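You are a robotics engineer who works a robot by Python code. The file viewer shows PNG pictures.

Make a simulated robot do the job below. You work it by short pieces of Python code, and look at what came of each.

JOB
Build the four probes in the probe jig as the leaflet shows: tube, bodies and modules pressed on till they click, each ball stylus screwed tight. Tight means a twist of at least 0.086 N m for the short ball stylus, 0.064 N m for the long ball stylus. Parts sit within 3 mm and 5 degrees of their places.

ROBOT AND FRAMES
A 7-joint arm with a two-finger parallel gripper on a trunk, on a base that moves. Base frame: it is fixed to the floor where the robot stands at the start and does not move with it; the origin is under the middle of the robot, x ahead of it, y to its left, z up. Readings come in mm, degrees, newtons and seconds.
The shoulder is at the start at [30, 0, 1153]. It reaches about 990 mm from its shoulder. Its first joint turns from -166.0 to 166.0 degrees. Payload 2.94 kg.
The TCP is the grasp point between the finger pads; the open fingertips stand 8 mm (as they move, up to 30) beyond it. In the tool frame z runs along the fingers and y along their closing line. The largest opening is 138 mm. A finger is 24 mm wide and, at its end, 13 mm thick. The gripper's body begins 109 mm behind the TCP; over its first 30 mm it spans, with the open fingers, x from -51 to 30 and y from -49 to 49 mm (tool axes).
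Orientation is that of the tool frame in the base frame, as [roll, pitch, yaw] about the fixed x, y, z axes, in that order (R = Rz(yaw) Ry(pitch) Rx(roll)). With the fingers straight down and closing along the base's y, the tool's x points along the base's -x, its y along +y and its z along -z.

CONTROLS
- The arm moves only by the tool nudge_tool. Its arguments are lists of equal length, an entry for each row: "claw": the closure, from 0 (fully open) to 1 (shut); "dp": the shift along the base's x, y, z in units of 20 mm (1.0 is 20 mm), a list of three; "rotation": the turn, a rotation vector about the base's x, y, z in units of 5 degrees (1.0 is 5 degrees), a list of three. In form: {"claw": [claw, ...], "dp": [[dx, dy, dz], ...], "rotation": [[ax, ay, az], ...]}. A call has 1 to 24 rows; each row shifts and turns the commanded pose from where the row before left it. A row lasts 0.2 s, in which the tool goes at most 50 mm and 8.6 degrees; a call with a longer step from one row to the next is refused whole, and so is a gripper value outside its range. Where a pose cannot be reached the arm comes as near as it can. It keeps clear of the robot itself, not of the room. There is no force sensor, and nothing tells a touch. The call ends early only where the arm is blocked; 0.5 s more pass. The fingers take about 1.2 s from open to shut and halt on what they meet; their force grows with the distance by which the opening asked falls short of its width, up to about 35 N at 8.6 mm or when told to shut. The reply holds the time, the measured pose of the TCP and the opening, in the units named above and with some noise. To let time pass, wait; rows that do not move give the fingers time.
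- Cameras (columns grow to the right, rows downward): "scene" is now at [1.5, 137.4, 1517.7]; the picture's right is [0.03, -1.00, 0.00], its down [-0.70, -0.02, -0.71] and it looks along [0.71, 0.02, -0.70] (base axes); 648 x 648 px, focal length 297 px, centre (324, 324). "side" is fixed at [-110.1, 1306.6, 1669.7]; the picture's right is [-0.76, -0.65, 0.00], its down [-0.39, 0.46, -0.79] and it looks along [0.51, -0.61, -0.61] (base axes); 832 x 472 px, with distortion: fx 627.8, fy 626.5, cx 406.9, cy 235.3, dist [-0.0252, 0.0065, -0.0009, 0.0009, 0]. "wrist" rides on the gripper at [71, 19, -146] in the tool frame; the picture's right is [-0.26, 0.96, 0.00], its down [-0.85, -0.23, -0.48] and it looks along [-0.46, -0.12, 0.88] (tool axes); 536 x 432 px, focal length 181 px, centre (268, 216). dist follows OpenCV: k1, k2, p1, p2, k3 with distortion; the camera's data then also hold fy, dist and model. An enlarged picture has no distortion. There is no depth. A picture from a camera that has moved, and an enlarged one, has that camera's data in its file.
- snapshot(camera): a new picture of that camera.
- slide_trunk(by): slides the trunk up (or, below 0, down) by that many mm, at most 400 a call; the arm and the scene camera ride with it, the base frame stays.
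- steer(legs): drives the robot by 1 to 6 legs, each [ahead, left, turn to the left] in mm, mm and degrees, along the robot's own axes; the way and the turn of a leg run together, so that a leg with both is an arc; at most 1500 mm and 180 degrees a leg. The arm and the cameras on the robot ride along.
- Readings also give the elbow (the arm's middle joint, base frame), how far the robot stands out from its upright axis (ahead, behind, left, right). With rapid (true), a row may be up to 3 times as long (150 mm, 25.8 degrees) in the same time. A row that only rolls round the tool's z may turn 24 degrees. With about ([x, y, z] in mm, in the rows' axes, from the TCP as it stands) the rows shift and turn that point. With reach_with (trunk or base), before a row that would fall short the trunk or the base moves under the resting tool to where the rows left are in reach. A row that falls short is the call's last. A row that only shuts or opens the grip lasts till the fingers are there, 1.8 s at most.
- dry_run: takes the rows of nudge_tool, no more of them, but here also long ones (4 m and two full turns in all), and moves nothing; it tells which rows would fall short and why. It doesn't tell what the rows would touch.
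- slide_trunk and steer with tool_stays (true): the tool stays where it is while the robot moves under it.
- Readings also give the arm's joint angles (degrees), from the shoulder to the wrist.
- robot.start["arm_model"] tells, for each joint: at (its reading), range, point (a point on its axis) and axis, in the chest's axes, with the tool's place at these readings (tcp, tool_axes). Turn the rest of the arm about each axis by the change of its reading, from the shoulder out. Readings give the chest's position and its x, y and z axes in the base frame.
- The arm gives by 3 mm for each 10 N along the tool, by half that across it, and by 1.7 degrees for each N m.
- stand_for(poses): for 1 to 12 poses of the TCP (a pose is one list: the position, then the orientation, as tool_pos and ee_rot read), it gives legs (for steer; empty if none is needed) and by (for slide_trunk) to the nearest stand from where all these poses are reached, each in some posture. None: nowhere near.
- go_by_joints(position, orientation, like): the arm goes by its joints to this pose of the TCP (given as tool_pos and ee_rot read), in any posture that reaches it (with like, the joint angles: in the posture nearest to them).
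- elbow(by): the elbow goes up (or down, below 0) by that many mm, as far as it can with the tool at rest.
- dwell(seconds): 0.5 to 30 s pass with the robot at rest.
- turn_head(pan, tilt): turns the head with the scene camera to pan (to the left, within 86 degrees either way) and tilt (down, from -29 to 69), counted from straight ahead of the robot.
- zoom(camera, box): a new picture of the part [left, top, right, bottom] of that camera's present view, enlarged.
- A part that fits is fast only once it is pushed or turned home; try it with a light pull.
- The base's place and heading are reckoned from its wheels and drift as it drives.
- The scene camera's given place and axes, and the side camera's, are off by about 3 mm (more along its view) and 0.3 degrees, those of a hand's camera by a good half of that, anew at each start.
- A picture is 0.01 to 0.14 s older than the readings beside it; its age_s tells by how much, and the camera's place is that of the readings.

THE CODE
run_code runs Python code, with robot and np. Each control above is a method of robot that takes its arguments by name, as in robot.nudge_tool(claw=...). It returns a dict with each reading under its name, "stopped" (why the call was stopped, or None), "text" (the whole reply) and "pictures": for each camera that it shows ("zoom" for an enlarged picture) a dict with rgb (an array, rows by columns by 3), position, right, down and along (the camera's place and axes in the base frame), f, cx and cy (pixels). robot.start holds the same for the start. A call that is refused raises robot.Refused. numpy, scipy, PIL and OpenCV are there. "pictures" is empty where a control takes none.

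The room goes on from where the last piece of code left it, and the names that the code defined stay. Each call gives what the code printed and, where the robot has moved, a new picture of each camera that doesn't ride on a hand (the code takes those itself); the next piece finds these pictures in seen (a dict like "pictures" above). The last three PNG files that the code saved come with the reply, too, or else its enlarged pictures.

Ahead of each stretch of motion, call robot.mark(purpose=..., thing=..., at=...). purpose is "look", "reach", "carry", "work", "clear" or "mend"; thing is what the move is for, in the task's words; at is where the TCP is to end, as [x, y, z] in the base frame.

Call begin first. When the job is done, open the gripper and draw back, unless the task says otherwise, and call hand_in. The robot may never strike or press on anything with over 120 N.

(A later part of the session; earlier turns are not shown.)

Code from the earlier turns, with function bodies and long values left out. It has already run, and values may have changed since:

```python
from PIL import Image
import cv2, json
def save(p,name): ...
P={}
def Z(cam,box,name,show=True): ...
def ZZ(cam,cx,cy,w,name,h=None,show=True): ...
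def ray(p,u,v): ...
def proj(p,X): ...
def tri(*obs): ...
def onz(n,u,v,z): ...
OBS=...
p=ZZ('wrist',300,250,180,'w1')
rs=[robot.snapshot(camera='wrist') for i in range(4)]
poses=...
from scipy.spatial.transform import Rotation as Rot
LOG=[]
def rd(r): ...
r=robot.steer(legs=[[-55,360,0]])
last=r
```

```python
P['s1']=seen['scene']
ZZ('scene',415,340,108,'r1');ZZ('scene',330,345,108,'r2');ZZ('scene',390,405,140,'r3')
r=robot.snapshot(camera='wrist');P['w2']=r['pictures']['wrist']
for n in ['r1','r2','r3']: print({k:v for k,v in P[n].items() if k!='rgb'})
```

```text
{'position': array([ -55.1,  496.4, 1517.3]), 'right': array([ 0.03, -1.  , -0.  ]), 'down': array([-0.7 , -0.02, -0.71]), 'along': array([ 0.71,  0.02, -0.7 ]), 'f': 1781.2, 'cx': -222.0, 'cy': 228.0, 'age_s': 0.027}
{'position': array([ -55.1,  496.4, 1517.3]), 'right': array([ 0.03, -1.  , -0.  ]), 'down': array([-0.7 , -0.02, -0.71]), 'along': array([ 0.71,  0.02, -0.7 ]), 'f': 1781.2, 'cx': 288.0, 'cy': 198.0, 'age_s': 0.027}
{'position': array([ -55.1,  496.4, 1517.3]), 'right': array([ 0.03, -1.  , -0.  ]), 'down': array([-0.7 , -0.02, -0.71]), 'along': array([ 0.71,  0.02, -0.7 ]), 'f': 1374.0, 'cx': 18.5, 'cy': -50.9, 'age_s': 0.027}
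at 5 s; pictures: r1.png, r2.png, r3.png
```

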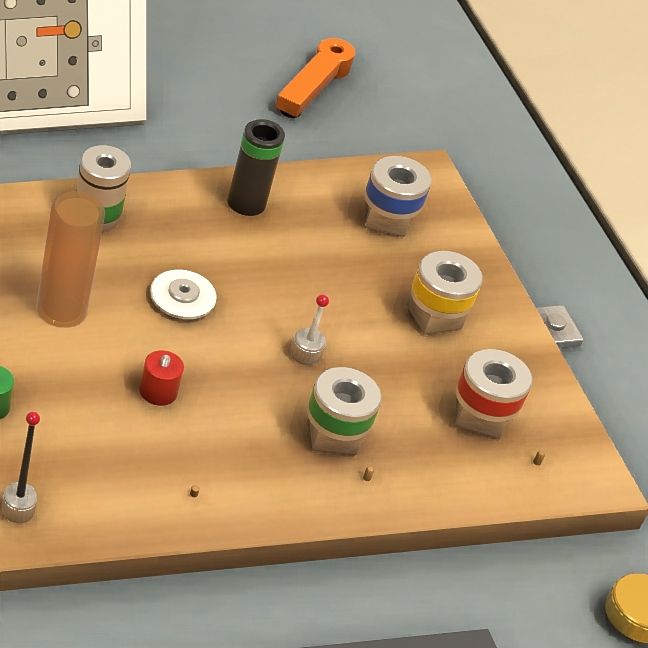

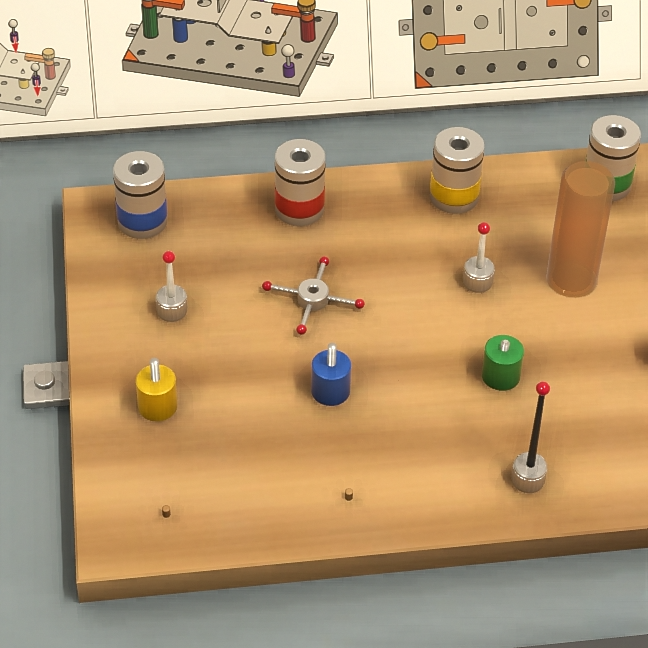

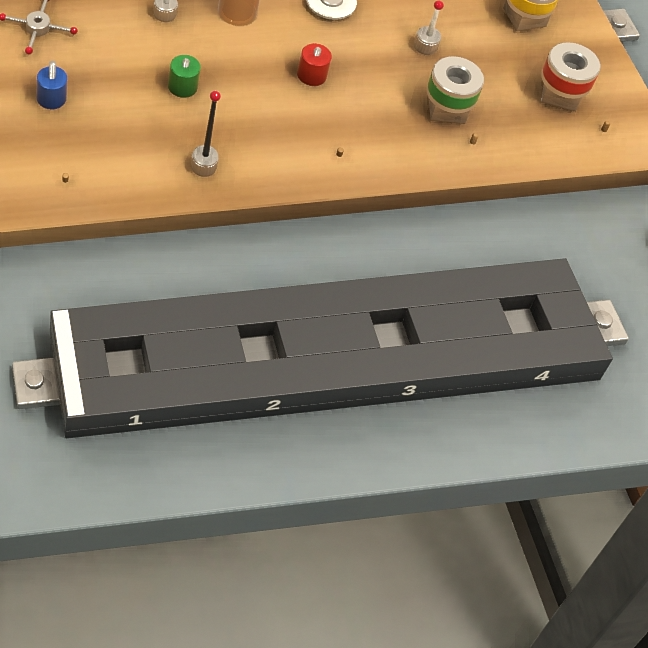

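```python
def crop(n,cx,cy,w=100,s=4,h=None,grid=True,pts=None,lines=None,gain=1.0):
    p=P[n] if isinstance(n,str) else n
    h=h or w
    x0=int(round(cx-w/2));y0=int(round(cy-h/2))
    im=p['rgb']
    M=np.array([[s,0,-x0*s+(s-1)/2],[0,s,-y0*s+(s-1)/2]],float)
    o=cv2.warpAffine(im,M,(int(w*s),int(h*s)),flags=cv2.INTER_CUBIC)
    if gain!=1: o=np.clip(o.astype(float)*gain,0,255).astype(np.uint8)
    o=np.ascontiguousarray(o)
    def T(q): return (int(round(((q[0]-x0)*s+(s-1)/2)*16)),int(round(((q[1]-y0)*s+(s-1)/2)*16)))
    if grid:
        st=10 if w<=130 else (20 if w<=300 else 50)
        for x in range((x0//st+1)*st,x0+w,st):
            X=int((x-x0)*s+(s-1)/2);cv2.line(o,(X,0),(X,6),(255,255,255),1)
            if x%(2*st)==0: cv2.putText(o,str(x),(X-12,18),0,0.38,(0,255,255),1)
        for y in range((y0//st+1)*st,y0+h,st):
            Y=int((y-y0)*s+(s-1)/2);cv2.line(o,(0,Y),(6,Y),(255,255,255),1)
            if y%(2*st)==0: cv2.putText(o,str(y),(8,Y+4),0,0.38,(0,255,255),1)
    if pts is not None:
        for q in pts: cv2.circle(o,T(q),24,(255,0,255),-1,cv2.LINE_AA,4)
    if lines is not None:
        for L in lines:
            for a,b in zip(L[:-1],L[1:]): cv2.line(o,T(a),T(b),(0,255,255),1,cv2.LINE_AA,4)
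    return o
def sheet(rows,name):
    W=max(sum(i.shape[1] for i in r) for r in rows)
    out=[]
    for r in rows:
        H=max(i.shape[0] for i in r)
        a=np.hstack([np.pad(i,((0,H-i.shape[0]),(0,0),(0,0))) for i in r])
        out.append(np.pad(a,((0,0),(0,W-a.shape[1]),(0,0))))
    Image.fromarray(np.vstack(out)).save(name)
sheet([[crop('p1',622,185,120,3),crop('p1',552,273,120,3),crop('p1',323,90,120,3),crop('p1',476,137,120,3)],
[crop('q1',477,410,120,3),crop('q1',312,430,120,3),crop('q1',463,195,120,3),crop('q1',472,300,120,3)],
[crop('r1',492,395,120,3),crop('r1',344,412,120,3),crop('r1',397,195,120,3),crop('r1',446,293,120,3)]],'sh.png')
O2={
'shB':('r1',402,175),'shY':('r1',451,271),'shR':('r1',499,372),'shG':('r1',348,391),'tube':('r1',263,132),'boG':('r1',106,162),'cap':('r1',78,212),'disc':('r1',184,289),
'stA':('r1',322.5,300.5),'stB':('r2',484,228.5),'stC':('r2',168.5,257.5),'stL':('r2',543,388.5),'boB':('r2',139,167.5),'boR':('r2',300.5,155.5),'star':('r2',313,289),
'sb1':('r2',324.5,261),'sb2':('r2',360,304),'sb3':('r2',301.5,329.5),'sb4':('r2',267,286),'bc1':('r1',646,510),'bc2':('r1',447,151),'bc3':('r2',63.5,188),'jc1':('r3',566,259),'jc2':('r3',612.5,359)}
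for k,o in O2.items():
    print(k,tri(*OBS[k])[0],tri(OBS[k][0],o),tri(OBS[k][1],o))
```

```text
shB [612.69 201.59 907.18] (array([614.14, 198.27, 903.64]), [2.52, 2.52]) (array([608.01, 201.16, 908.04]), [1.6, 1.6])
shY [545.18 193.11 907.84] (array([545.89, 190.36, 904.66]), [2.47, 2.47]) (array([541.47, 192.76, 908.08]), [1.7, 1.7])
shR [481.9  186.44 908.05] (array([482.12, 184.37, 905.48]), [2.66, 2.66]) (array([478.85, 186.18, 907.48]), [1.52, 1.52])
shG [468.71 256.88 907.94] (array([468.8 , 254.98, 905.42]), [2.42, 2.42]) (array([465.76, 256.45, 907.67]), [1.57, 1.57])
tube [623.67 271.49 924.52] (array([623.77, 270.23, 922.26]), [2.36, 2.36]) (array([621.46, 271.24, 923.29]), [1.61, 1.61])
boG [611.23 350.77 912.87] (array([612.17, 348.71, 910.19]), [2.12, 2.12]) (array([607.61, 349.94, 913.29]), [1.33, 1.33])
cap [545.04 373.78 942.46] (array([545.12, 372.52, 940.22]), [2.55, 2.55]) (array([542.4 , 373.31, 941.44]), [1.54, 1.54])
disc [552.43 314.78 883.57] (array([552.87, 312.89, 880.95]), [2.24, 2.24]) (array([549.25, 314.17, 883.66]), [1.48, 1.48])
stA [518.55 260.05 913.33] (array([519.12, 257.88, 910.69]), [2.38, 2.38]) (array([515.23, 259.57, 913.38]), [1.4, 1.4])
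stB [540.1  420.76 913.95] (array([540.74, 418.99, 911.49]), [1.9, 1.9]) (array([536.88, 419.72, 914.54]), [1.27, 1.27])
stC [515.54 568.49 914.83] (array([515.74, 567.54, 913.07]), [1.45, 1.45]) (array([513.36, 567.5 , 915.03]), [1.06, 1.06])
stL [421.9  403.85 940.02] (array([421.93, 402.56, 938.12]), [2.02, 2.02]) (array([419.43, 403.2 , 939.85]), [1.18, 1.18])
boB [575.8  587.24 913.8 ] (array([576.1 , 586.6 , 912.61]), [1.16, 1.16]) (array([574.12, 586.54, 913.8 ]), [0.65, 0.65])
boR [587.48 508.74 913.8 ] (array([588.15, 507.42, 911.78]), [1.5, 1.5]) (array([584.7 , 507.6 , 914.36]), [1.01, 1.01])
star [525.3  500.98 884.41] (array([525.58, 499.91, 882.61]), [1.58, 1.58]) (array([522.98, 500.12, 884.62]), [1.01, 1.01])
sb1 [547.77 495.76 880.44] (array([548.2 , 494.57, 878.53]), [1.66, 1.66]) (array([545.19, 494.81, 880.77]), [1.0, 1.0])
sb2 [520.17 478.44 880.7 ] (array([520.47, 477.13, 878.57]), [1.85, 1.85]) (array([517.44, 477.48, 880.99]), [1.21, 1.21])
sb3 [502.68 506.01 880.9 ] (array([502.86, 504.95, 879.07]), [1.71, 1.71]) (array([500.3 , 505.15, 881.03]), [1.07, 1.07])
sb4 [530.23 523.52 880.7 ] (array([530.62, 522.31, 878.69]), [1.64, 1.64]) (array([527.58, 522.43, 881.17]), [1.07, 1.07])
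bc1 [433.08 123.29 874.04] (array([431.97, 123.36, 872.86]), [3.3, 3.3]) (array([431.57, 123.04, 870.47]), [1.55, 1.55])
bc2 [668.35 157.6  874.1 ] (array([670.5 , 153.34, 869.85]), [2.46, 2.46]) (array([662.51, 157.33, 876.  ]), [1.7, 1.7])
bc3 [597.21 630.76 877.28] (array([597.78, 629.71, 875.42]), [0.64, 0.64]) (array([595.  , 629.25, 878.56]), [0.92, 0.92])
jc1 [364.  213.8 881.2] (array([363.49, 212.54, 879.3 ]), [2.97, 2.97]) (array([361.26, 213.55, 879.95]), [1.47, 1.47])
jc2 [305.49 204.81 881.53] (array([304.43, 204.6 , 880.45]), [3.14, 3.14]) (array([303.2 , 204.68, 879.09]), [1.42, 1.42])
at 5 s; pictures: sh.png
```

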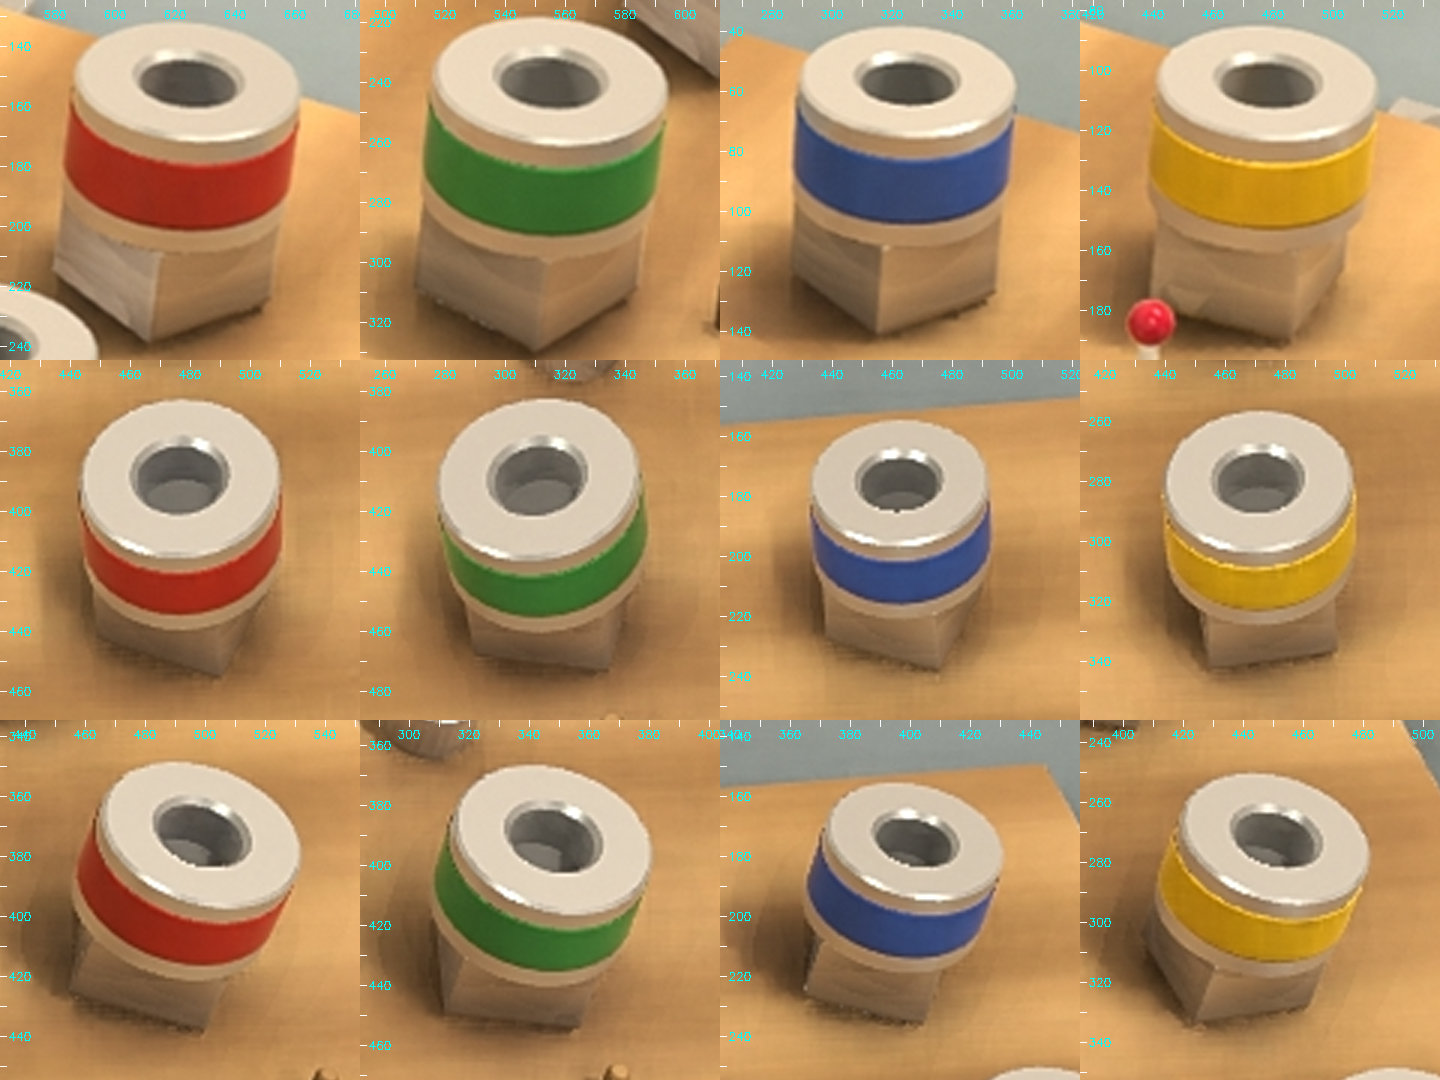

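```python
C={'R':[('p1',[(579.3,214.3),(612.3,238.3),(651,226.3)]),('q1',[(449,444),(490,455.3)]),('r1',[(454.7,425),(499.3,439)])],
'G':[('p1',[(510,309.3),(550.7,329.3),(584,311.7)]),('q1',[(290.3,468),(335,473.3)]),('r1',[(311.3,450.3),(356.7,454.7)])],
'B':[('p1',[(286.3,123.3),(316,141.3),(354.3,127.3)]),('q1',[(438,227.7),(476,237.7)]),('r1',[(365.3,225),(404.7,235)])],
'Y':[('p1',[(439,178.3),(486.3,190),(503.3,168.3)]),('q1',[(454.3,342.3),(497.3,336.7)]),('r1',[(407.7,312.7),(423,334.3),(463,328)])]}
def a90(a): return (a+45)%90-45
for k,l in C.items():
    for n,pts in l:
        X=[onz(n,u,v,875) for u,v in pts]
        print(k,n,[(round(a90(np.degrees(np.arctan2(*(b-a)[[1,0]]))),1),round(np.linalg.norm(b-a),1)) for a,b in zip(X[:-1],X[1:])])
for n,a,b in [('r3',(50,311),(566,259)),('r3',(63,417),(612.5,359)),('p3',(224,354),(477,12)),('p3',(362,406),(604,51))]:
    d=onz(n,*b,882)-onz(n,*a,882);print(n,a90(np.degrees(np.arctan2(d[1],d[0]))),np.linalg.norm(d))

def Rm(e): return Rot.from_euler('xyz',e,degrees=True)
def Rd(yaw): return Rm([180,0,180+yaw])   # fingers down, yaw relative to closing along base y
def rows_between(p0,R0,p1,R1,step=45,astep=8):
    dp=np.array(p1,float)-p0; rv=(R1*R0.inv()).as_rotvec(degrees=True)
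    n=max(1,int(np.ceil(max(np.linalg.norm(dp)/step,np.linalg.norm(rv)/astep))))
    return [dp/n]*n,[rv/n]*n
p0=np.array(last['tool_pos']);R0=Rm(last['ee_rot'])
way=[(np.array([250,560,1130.]),Rd(-5)),(np.array([400,330,1050.]),Rd(-14)),(np.array([480,186,985.]),Rd(-20))]
dps=[];rvs=[]
for p1,R1 in way:
    a,b=rows_between(p0,R0,p1,R1);dps+=a;rvs+=b;p0,R0=p1,R1
print(len(dps))
r=robot.dry_run(claw=[0.6]*len(dps),dp=(np.array(dps)/20).tolist(),rotation=(np.array(rvs)/5).tolist());print(r)
```

```text
R p1 [(np.float64(-18.6), np.float64(20.2)), (np.float64(-22.0), np.float64(18.5))]
R q1 [(np.float64(-16.8), np.float64(19.3))]
R r1 [(np.float64(-22.7), np.float64(20.0))]
G p1 [(np.float64(-4.3), np.float64(19.1)), (np.float64(-9.9), np.float64(18.4))]
G q1 [(np.float64(-6.4), np.float64(20.0))]
G r1 [(np.float64(-5.6), np.float64(20.2))]
B p1 [(np.float64(-11.7), np.float64(17.7)), (np.float64(-16.3), np.float64(19.7))]
B q1 [(np.float64(-17.9), np.float64(20.2))]
B r1 [(np.float64(-20.0), np.float64(19.8))]
Y p1 [(np.float64(14.2), np.float64(19.8)), (np.float64(12.0), np.float64(18.4))]
Y q1 [(np.float64(11.3), np.float64(20.3))]
Y r1 [(np.float64(16.7), np.float64(14.7)), (np.float64(12.8), np.float64(20.8))]
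r3 7.96221545262101 278.33781063193067
r3 7.874172525955245 279.8255015876427
p3 8.575529419933815 276.52795056096403
p3 8.295471910976886 277.2023050008268
17
{'stopped': None, 'text': 'every row is in reach', 'every row is in reach': '', 'pictures': {}}
at 5 s; pictures: scene, side
```

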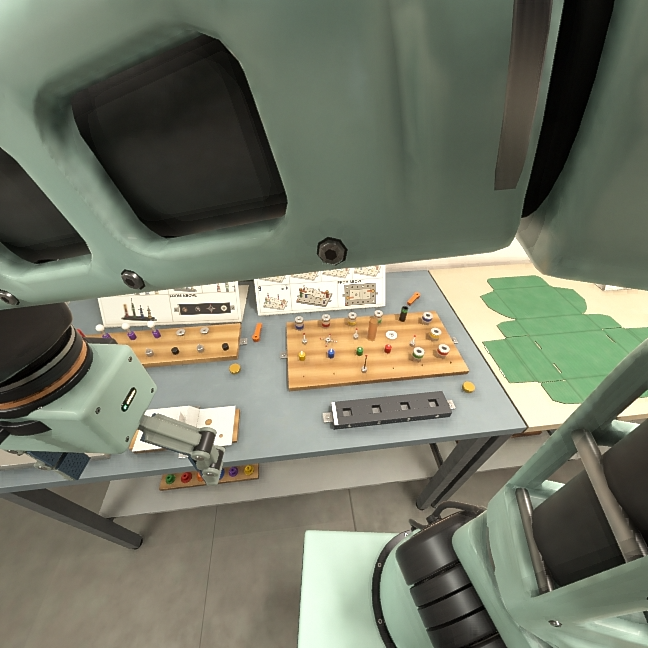

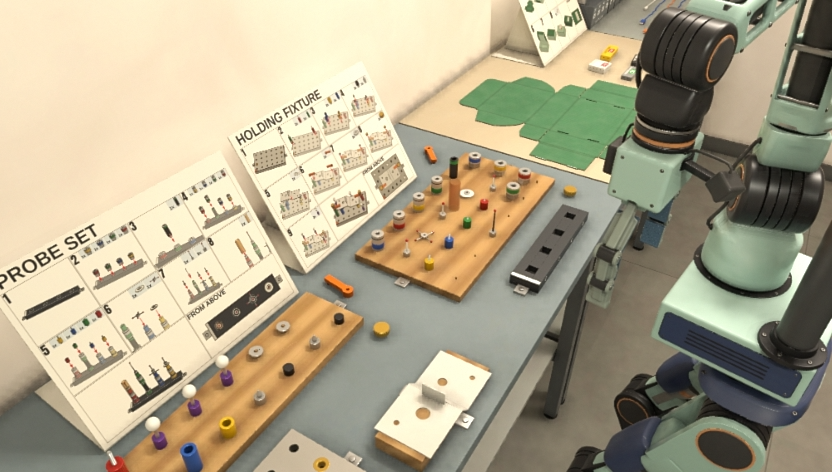

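```python
import time
S={'p':np.array(last['tool_pos'],float),'R':Rm(last['ee_rot']),'claw':0.0}
def send(dps,rvs,claws,**kw):
    global last
    for i in range(0,len(dps),24):
        d=np.array(dps[i:i+24],float);v=np.array(rvs[i:i+24],float);c=[float(x) for x in claws[i:i+24]]
        r=robot.nudge_tool(claw=c,dp=(d/20).tolist(),rotation=(v/5).tolist(),**kw)
        last=r
        for a,b in zip(d,v):
            S['p']=S['p']+a;S['R']=Rot.from_rotvec(b,degrees=True)*S['R']
        S['claw']=c[-1]
        LOG.append(dict(cp=S['p'].copy(),cR=S['R'],**rd(r)))
        if r['stopped']: print('STOPPED',r['stopped'],r['text']);break
    return r
def rep(tag=''):
    r=last;e=(Rm(r['ee_rot'])*S['R'].inv()).as_rotvec(degrees=True)
    print(tag,'t',r['t'],'pos',r['tool_pos'],'rot',r['ee_rot'],'open',r['opening'],'| meas-cmd',np.array(r['tool_pos'])-S['p'],e,'| q',r['joint angles'],'chest',r['chest position'])
def path(way,vmax=45,amax=8,blend=25,ease=True):
    # way: list of (pos,R); returns flowing rows from the commanded pose
    ps=[S['p']]+[np.array(w[0],float) for w in way];Rs=[S['R']]
    for w in way: Rs.append(w[1] if w[1] is not None else Rs[-1])
    vs=[(w[2] if len(w)>2 else vmax) for w in way]
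    # time in rows for each leg
    T=[max(np.linalg.norm(ps[i+1]-ps[i])/vs[i],np.linalg.norm((Rs[i+1]*Rs[i].inv()).as_rotvec(degrees=True))/amax,1e-6) for i in range(len(way))]
    cum=np.r_[0,np.cumsum(T)]
    n=max(1,int(np.ceil(cum[-1]-1e-6)))
    if ease and cum[-1]>2.5:
        w=np.ones(n+1);w[0]=0.5;w[-1]=0.5
    else: w=np.ones(n)
    ts=np.cumsum(w)/w.sum()*cum[-1]
    dps=[];rvs=[];pp=ps[0];RR=Rs[0]
    for t in ts:
        i=min(np.searchsorted(cum,t,side='right')-1,len(way)-1);f=min(1,(t-cum[i])/T[i])
        p=ps[i]+f*(ps[i+1]-ps[i]);R=Rot.from_rotvec(f*(Rs[i+1]*Rs[i].inv()).as_rotvec())*Rs[i]
        dps.append(p-pp);rvs.append((R*RR.inv()).as_rotvec(degrees=True));pp,RR=p,R
    return dps,rvs
def go(way,claw=None,tag='',**kw):
    dps,rvs=path(way,**kw)
    c=S['claw'] if claw is None else claw
    r=send(dps,rvs,[c]*len(dps));rep(tag);return r
def snapw(name):
    r=robot.snapshot(camera='wrist');p=r['pictures']['wrist'];p['rd']=rd(last);p['cp']=S['p'].copy();p['cR']=S['R'];P[name]=p;return p
def lookw(base,X,name,w=89.4,show=False):
    u,v=proj(P[base],X);h=w*432/536
    u=np.clip(u,w/2,536-w/2);v=np.clip(v,h/2,432-h/2)
    p=ZZ('wrist',u,v,w,name,show=show);p['base']=base;return p
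robot.mark(purpose='reach',thing='red shank',at=[480,186,925])
go([([200,590,1120],Rd(-3)),([310,410,1010],Rd(-8))],claw=0.6)
print(last['pictures'].keys())
p=snapw('a0');save(p,'a0.png');print({k:v for k,v in p.items() if k not in('rgb','rd')})
```

```text
t 8.0 pos [310.3, 408.9, 1009.3] rot [-180.0, -0.2, 172.0] open 54.7 | meas-cmd [ 0.3 -1.1 -0.7] [0.03 0.2  0.  ] | q [-61.4, 10.4, -56.6, 129.7, 12.3, 45.4, 4.3] chest [-56.3, 359.6, 1152.4]
dict_keys([])
{'position': array([ 244.1,  437. , 1154.1]), 'right': array([ 0.39,  0.92, -0.  ]), 'down': array([ 0.81, -0.35,  0.47]), 'along': array([ 0.44, -0.19, -0.88]), 'f': 181.3, 'cx': 268.0, 'cy': 216.0, 'age_s': 0.03, 'cp': array([ 310.,  410., 1010.]), 'cR': Rotation.from_matrix(array([[-0.99,  0.14,  0.  ],
                            [ 0.14,  0.99,  0.  ],
                            [ 0.  ,  0.  , -1.  ]]))}
at 8 s; pictures: scene, side, a0.png
```

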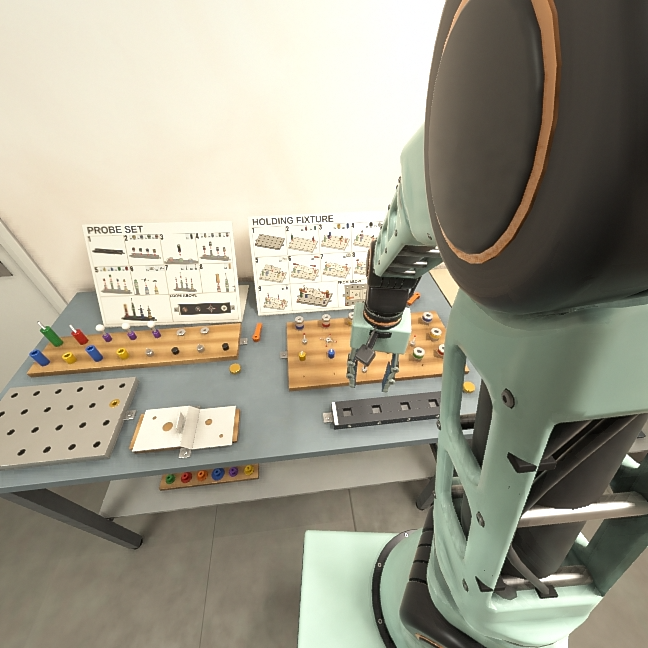

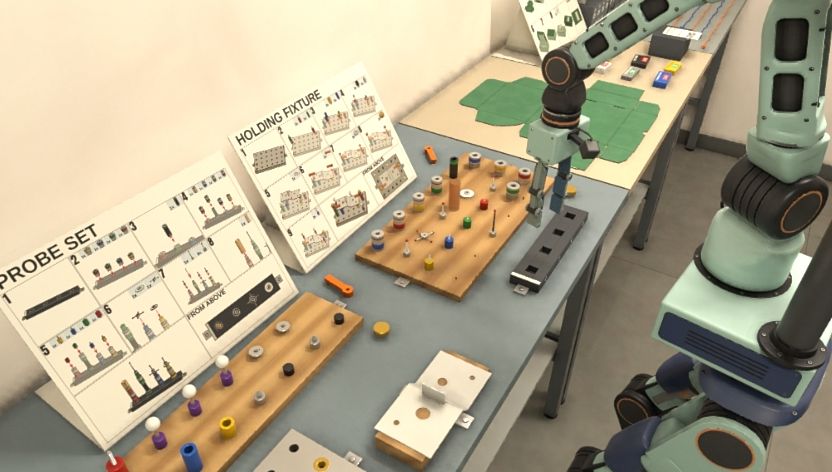

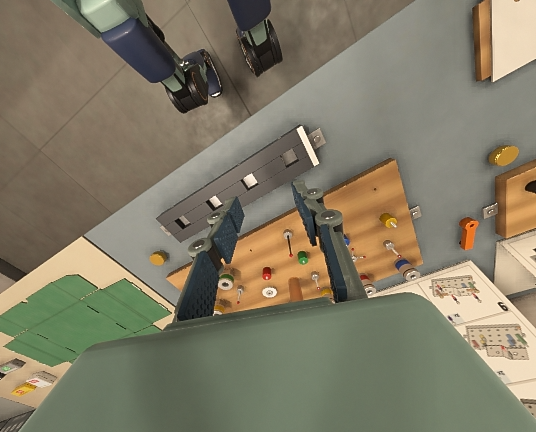

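```python
def mosaic(name,c0=1.5,c1=4.5,r0=1.5,r1=4.5):
    W,H=536/6,72
    rows=[];first=None
    nr=int(round(r1-r0));nc=int(round(c1-c0))
    for j in range(nr):
        row=[]
        for i in range(nc):
            p=robot.zoom(camera='wrist',box=[(c0+i)*W,(r0+j)*H,(c0+i+1)*W,(r0+j+1)*H])['pictures']['zoom']
            if first is None: first=p
            row.append(p['rgb'])
        rows.append(np.hstack(row))
    q=dict(first);q['rgb']=np.vstack(rows);q['cx']-=0.5;q['cy']-=0.5;q['rd']=rd(last);q['cp']=S['p'].copy();q['cR']=S['R'];P[name]=q
    return q
t0=time.time();q=mosaic('m0');print(time.time()-t0,q['f'],q['cx'],q['cy'],q['rgb'].shape);save(q,'m0.png')
ZZ('side',555,190,139,'f1');ZZ('scene',372,370,108,'f2')
```

```text
6.335649251937866 1087.6 803.6 647.5 (1296, 1608, 3)
at 8 s; pictures: m0.png, f1.png, f2.png
```

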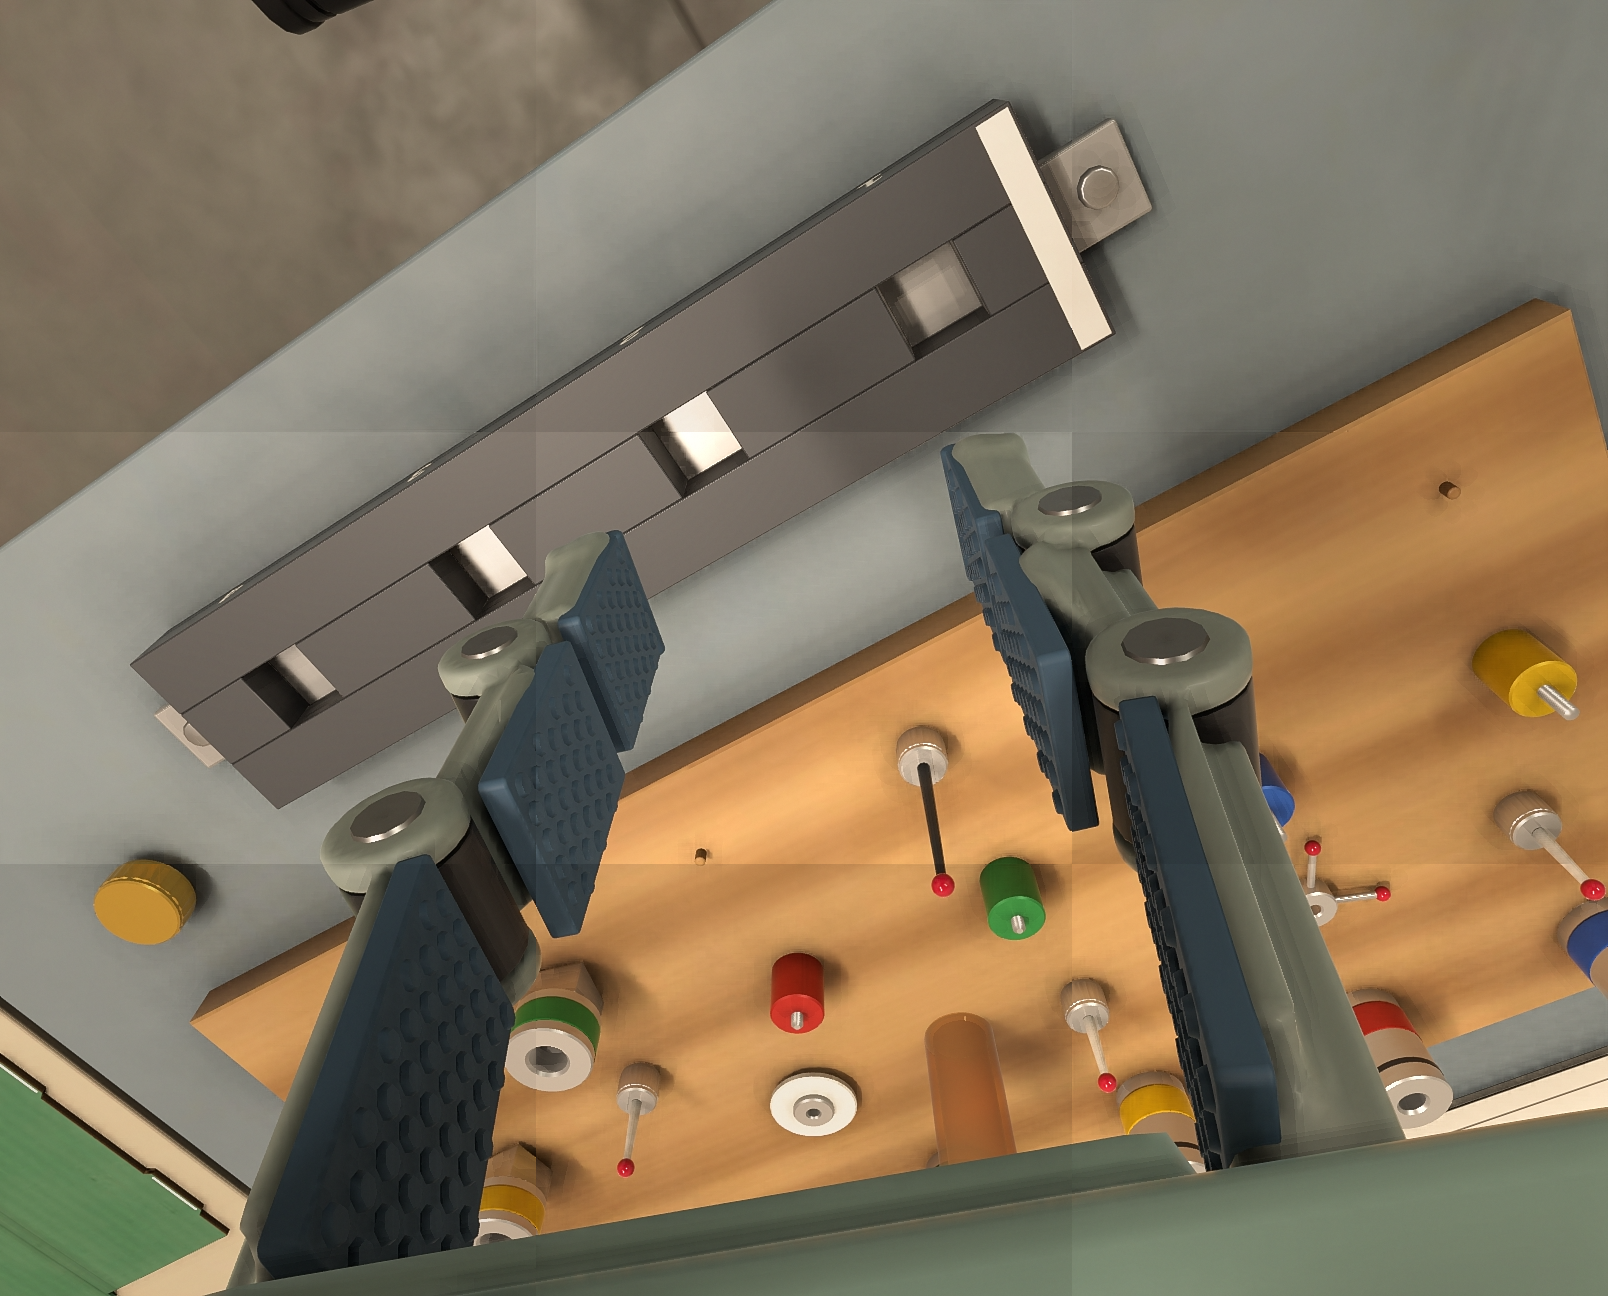

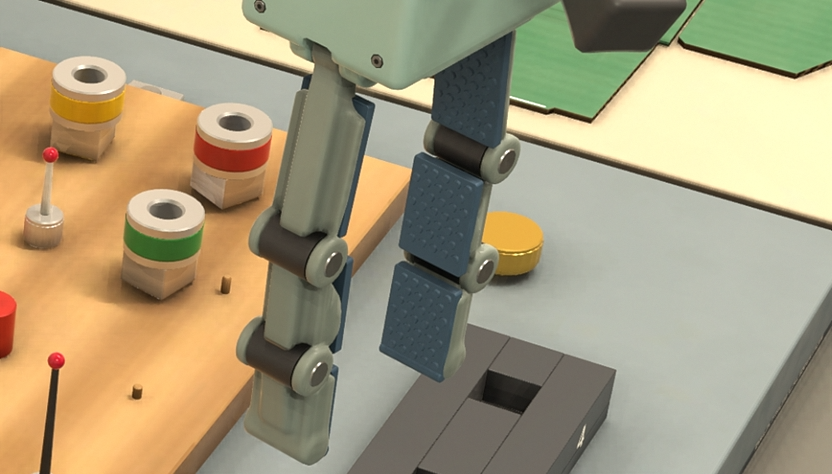

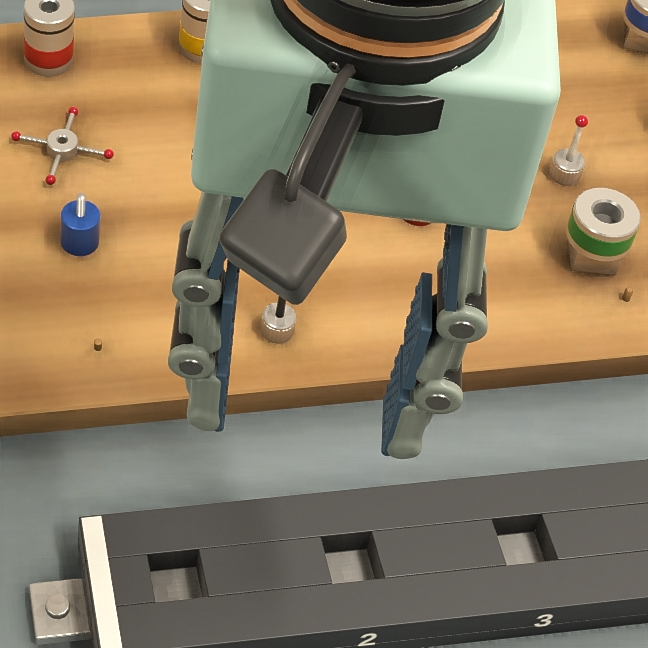

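```python
np.set_printoptions(precision=4,suppress=True,linewidth=150)
def camR(p): return np.array([p['right'],p['down'],p['along']]).T
for p,r in [(P['w0'],robot.start),(P['w2'],{'tool_pos':[61.3, 693.7, 1179.3],'ee_rot':[179.4, 0.2, 179.8]}),(P['m0'],last)]:
    R=Rm(r['ee_rot']).as_matrix();print(R.T@(p['position']-np.array(r['tool_pos'])));print((R.T@camR(p)).T)
np.set_printoptions(precision=2,suppress=True,linewidth=150)
def toolray(n,u,v):
    p=P[n];o,d=ray(p,u,v);R=Rm(p['rd']['ee_rot']).as_matrix();return R.T@(o-p['rd']['tool_pos']),R.T@d
def onty(n,u,v,y):
    o,d=toolray(n,u,v);return o+d*(y-o[1])/d[1]
for q in [(623,533),(665,650),(579,620),(633,745)]: print(onty('m0',*q,-27.35))
for q in [(941,449),(977,515)]: print(onty('m0',*q,27.35))
pk={1:[(876,288),(953,239),(990,314),(915,361)],2:[(640,435),(706,391),(749,456),(684,498)],3:[(428,564),(489,526),(534,584),(477,621)],4:[(241,678),(296,643),(342,696),(291,730)]}
for k,l in pk.items():
    X=np.array([onz('m0',*q,882) for q in l]);print(k,X.mean(0),[round(np.linalg.norm(X[i]-X[i-1]),2) for i in range(4)])
for k,q in {'stL':(943,884),'stB':(1107,1082),'stA':(625.5,1167),'stC':(1592,889),'shG':(547,1058),'disc':(813,1112)}.items():
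    print(k,tri(('m0',*q),OBS[k][0]),tri(('m0',*q),O2[k]))
```

```text
[  70.1      20.2615 -144.0632]
[[-0.2638  0.9646 -0.0012]
 [-0.8477 -0.2324 -0.4768]
 [-0.4602 -0.1247  0.8789]]
[  69.5509   17.4715 -144.6686]
[[-0.2616  0.9652 -0.0015]
 [-0.8496 -0.2309 -0.4742]
 [-0.458  -0.1227  0.8805]]
[  69.9715   18.6133 -144.5566]
[[-0.2618  0.965   0.0003]
 [-0.8482 -0.23   -0.4772]
 [-0.4605 -0.1252  0.8788]]
[ 12.29 -27.35  18.92]
[ -9.35 -27.35  17.67]
[ 14.43 -27.35 -16.05]
[ -6.68 -27.35 -15.24]
[-6.45 27.35 73.31]
[ 8.52 27.35 -0.24]
1 [303.42 445.5  882.  ] [np.float64(20.3), np.float64(21.05), np.float64(20.04), np.float64(21.08)]
2 [313.22 376.47 882.  ] [np.float64(20.05), np.float64(20.86), np.float64(19.95), np.float64(20.94)]
3 [323.09 306.89 882.  ] [np.float64(20.57), np.float64(21.32), np.float64(19.86), np.float64(20.78)]
4 [332.51 237.58 882.  ] [np.float64(20.63), np.float64(21.7), np.float64(19.92), np.float64(21.07)]
stL (array([428.  , 396.6 , 935.81]), [1.53, 1.53]) (array([ 208.74,  444.57, 1195.42]), [0.2, 0.2])
stB (array([547.22, 413.17, 910.14]), [2.24, 2.24]) (array([509.6 , 419.41, 941.77]), [3.75, 3.75])
stA (array([526.53, 249.27, 908.15]), [1.86, 1.86]) (array([494.27, 269.09, 936.1 ]), [1.9, 1.9])
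stC (array([522.48, 562.35, 911.03]), [2.48, 2.48]) (array([528.93, 567.27, 903.15]), [4.6, 4.6])
shG (array([477.09, 244.27, 900.41]), [1.19, 1.19]) (array([451.7 , 263.56, 925.78]), [2.62, 2.62])
disc (array([560.47, 304.98, 878.29]), [1.97, 1.97]) (array([506.77, 326.94, 926.73]), [0.5, 0.5])
at 8 s; pictures: none, as the robot has not moved
```

```python
np.set_printoptions(precision=4,suppress=True,linewidth=150)
print(P['w2']['position'],P['m0']['position'],P['m0']['along'],P['m0']['right'])
for i in range(3):
    r=robot.dwell(seconds=0.5);p=robot.snapshot(camera='wrist')['pictures']['wrist']
    print(r['t'],r['tool_pos'],r['ee_rot'],r['opening'],r['joint angles'],r['chest position'],r['robot x, y, heading'],p['position'],p['along'],p['right'])
last=r
np.set_printoptions(precision=2,suppress=True,linewidth=150)
```

```text
[  -8.7  709.9 1323.9] [ 244.1  437.  1154.1] [ 0.4356 -0.1876 -0.8804] [ 0.3936  0.9192 -0.0012]
8.5 [310.3, 409.3, 1009.4] [-179.9, 0.0, 172.1] 54.7 [-61.7, 10.2, -56.7, 129.7, 12.0, 45.3, 4.7] [-56.2, 359.5, 1152.4] [-56.1, 361.0, -0.3] [ 242.7  438.9 1154.7] [ 0.437  -0.1881 -0.8796] [ 0.3938  0.9192 -0.0009]
9.0 [310.2, 409.4, 1009.4] [-179.9, 0.0, 172.1] 54.7 [-61.7, 10.2, -56.7, 129.8, 11.9, 45.3, 4.7] [-56.2, 359.5, 1152.4] [-56.1, 361.0, -0.3] [ 242.7  438.9 1154.7] [ 0.4368 -0.1882 -0.8796] [ 0.394   0.9191 -0.001 ]
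9.5 [310.3, 409.4, 1009.4] [-179.9, 0.0, 172.1] 54.7 [-61.7, 10.2, -56.7, 129.7, 11.9, 45.3, 4.7] [-56.2, 359.5, 1152.4] [-56.1, 361.0, -0.3] [ 242.7  438.9 1154.7] [ 0.4368 -0.1883 -0.8796] [ 0.394   0.9191 -0.0011]
at 10 s; pictures: scene, side
```

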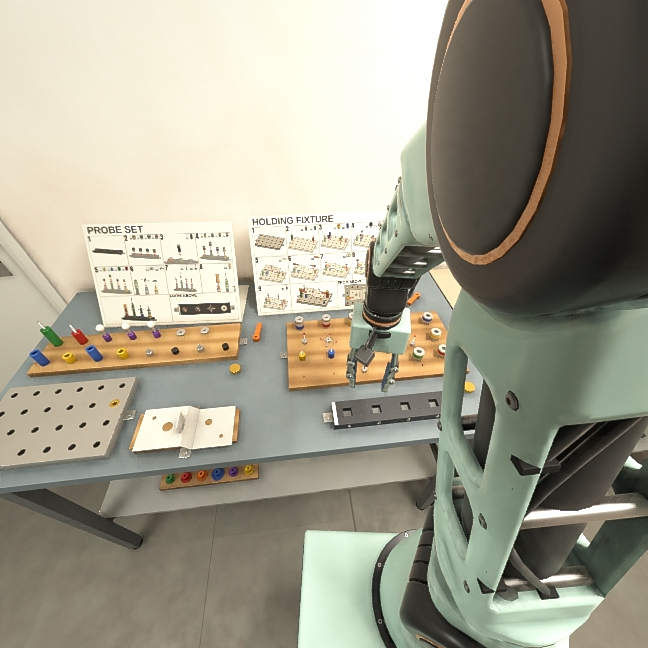

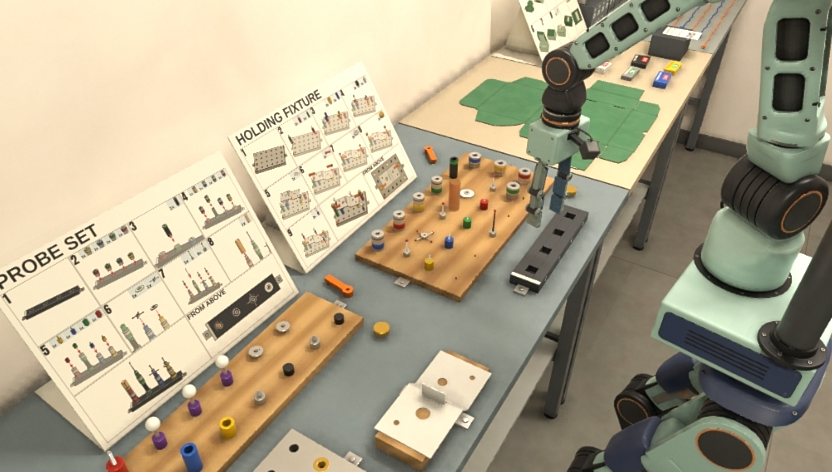

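```python
q=mosaic('m1')
def shift(a,b,u,v,w=60):
    A=cv2.cvtColor(P[a]['rgb'],cv2.COLOR_RGB2GRAY).astype(np.float32);B=cv2.cvtColor(P[b]['rgb'],cv2.COLOR_RGB2GRAY).astype(np.float32)
    t=A[v-w:v+w,u-w:u+w];s=B[v-w-25:v+w+25,u-w-25:u+w+25]
    m=cv2.matchTemplate(s,t,cv2.TM_CCOEFF_NORMED);j,i=np.unravel_index(m.argmax(),m.shape)
    dx=0.5*(m[j,i-1]-m[j,i+1])/(m[j,i-1]-2*m[j,i]+m[j,i+1]);dy=0.5*(m[j-1,i]-m[j+1,i])/(m[j-1,i]-2*m[j,i]+m[j+1,i])
    return np.array([i-25+dx,j-25+dy])
for u,v,z in [(933,300,882),(690,445,882),(290,690,882),(813,1105,883),(1520,680,890),(390,815,None),(1165,640,None)]:
    print((u,v),shift('m0','m1',u,v), None if z is None else proj(P['m1'],onz('m0',u,v,z))-[u,v])
```

```text
(933, 300) [-1.12 -0.47] [-5.54  6.22]
(690, 445) [-0.93 -0.8 ] [-3.93  5.18]
(290, 690) [-0.38 -1.41] [-1.36  3.48]
(813, 1105) [-1.03 -2.43] [-2.9   0.33]
(1520, 680) [-1.56 -0.29] [-7.59  3.18]
(390, 815) [0.02 0.  ] None
(1165, 640) [ 0.03 -0.01] None
at 10 s; pictures: 070_zoom.png, 071_zoom.png, 072_zoom.png
```

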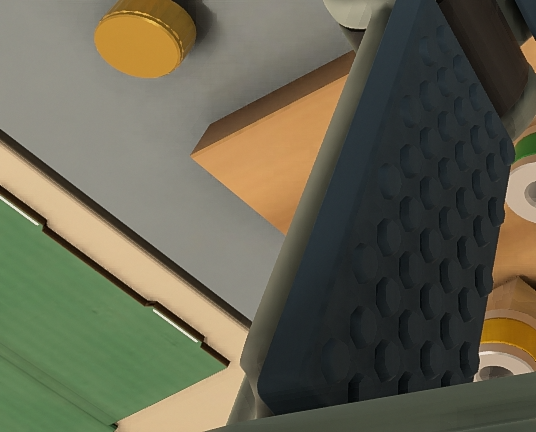

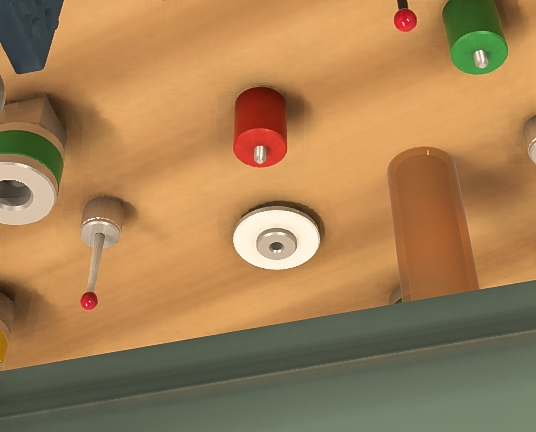

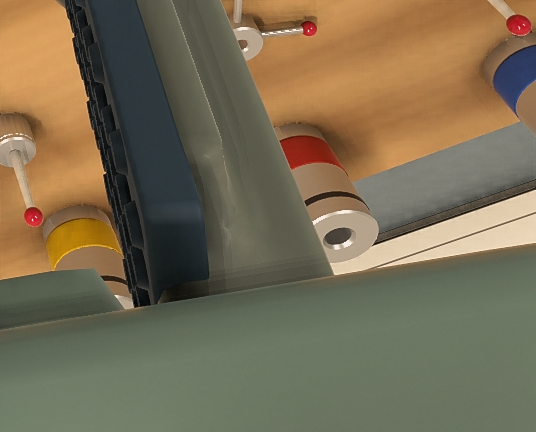

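```python
def cl(op): return float(np.clip(1-(op+0.3)/137.6,0,1))
robot.mark(purpose='reach',thing='red shank',at=[486,182,922])
go([([440,240,985],Rd(-18)),([486,181.5,950],Rd(-20),25)],claw=cl(44))
q=mosaic('m2');save(q,'m2.png')
```

```text
t 12.0 pos [487.6, 181.5, 950.4] rot [179.9, -0.3, 160.2] open 44.0 | meas-cmd [1.6 0.  0.4] [0.2  0.25 0.2 ] | q [-10.0, 46.5, -43.5, 90.2, 36.0, 58.4, -24.5] chest [-56.3, 359.5, 1152.5]
at 12 s; pictures: scene, side, m2.png
```

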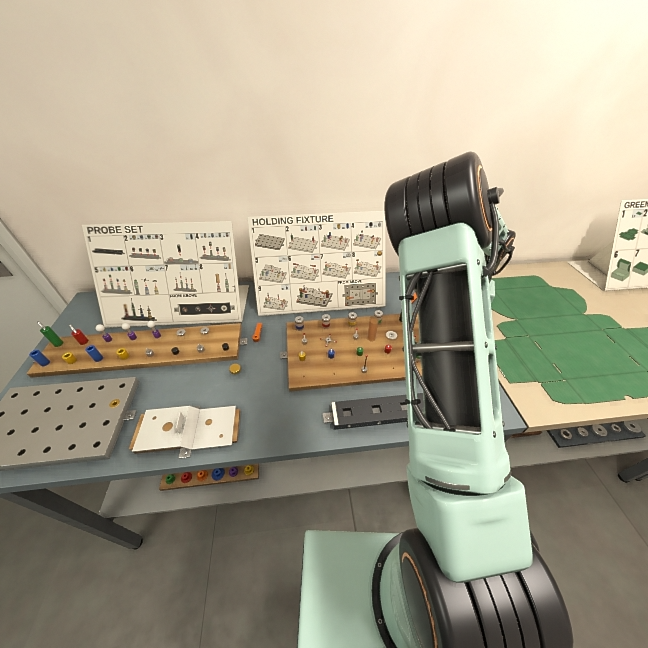

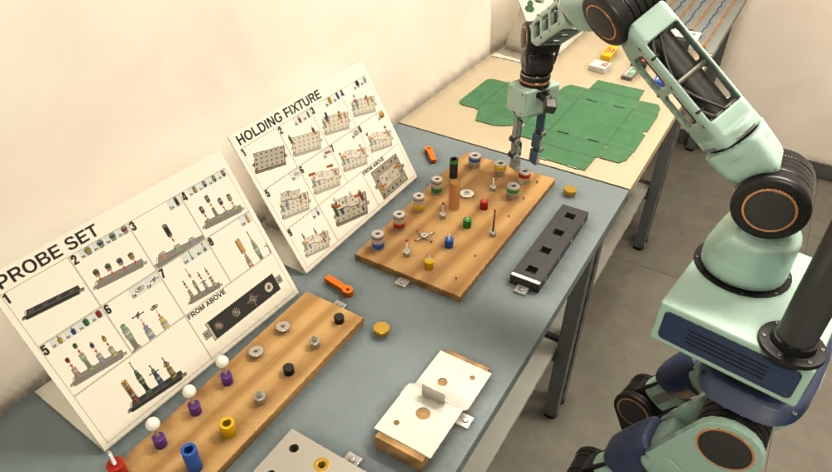

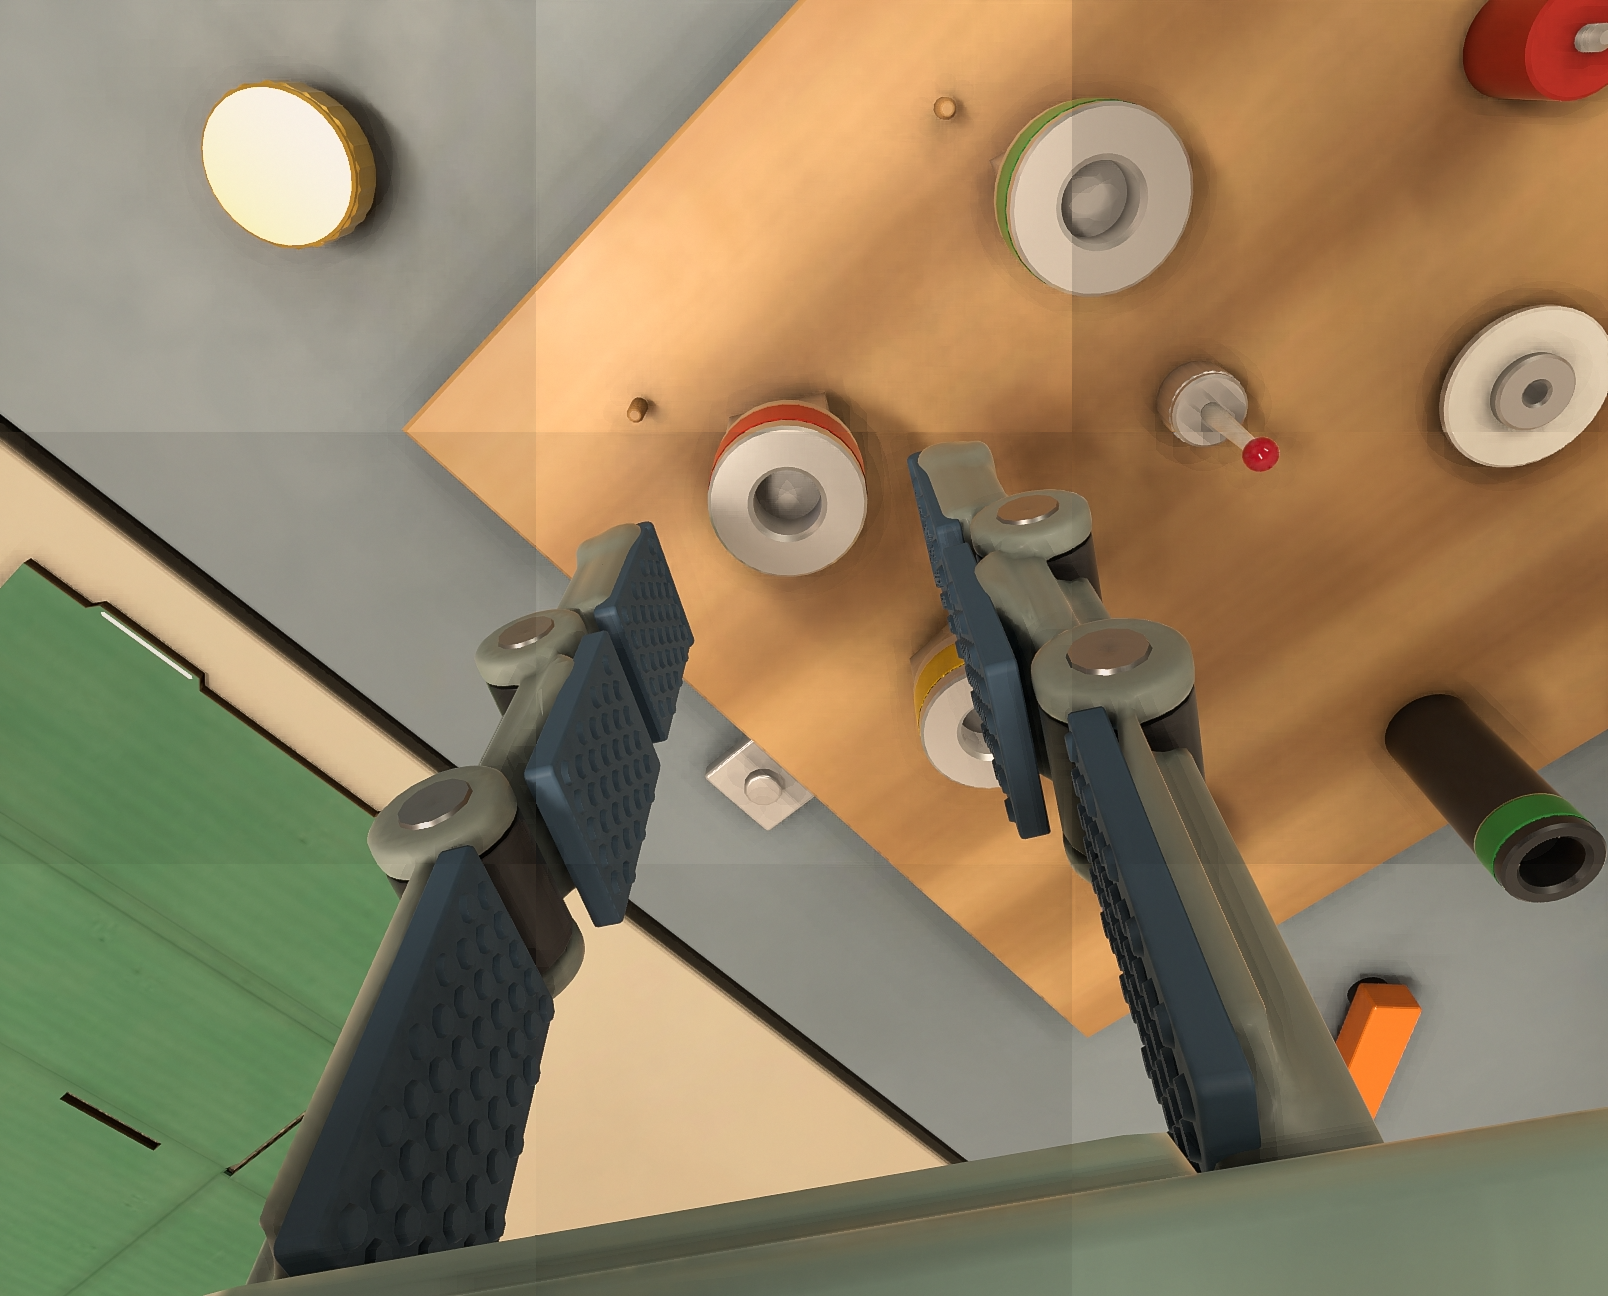

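```python
def mos(name): 
    q=mosaic(name,0.5,5.5,0.15,4.15);return q
def small(n,s=0.55): return cv2.resize(P[n]['rgb'],None,fx=s,fy=s,interpolation=cv2.INTER_AREA)
q=mos('m3');print(q['cx'],q['cy'],q['f'],q['rgb'].shape)
Image.fromarray(small('m3')).save('m3.png')
u,v=proj(q,[486,182,903])
sheet([[crop('m1',933,300,180,4),crop('m1',1040,225,280,720/280)],[crop('m3',u,v,240,3),crop('m1',690,445,180,4)]],'sh.png')
```

```text
1339.4 1230.7 1087.6 (1728, 2680, 3)
at 12 s; pictures: m3.png, sh.png
```

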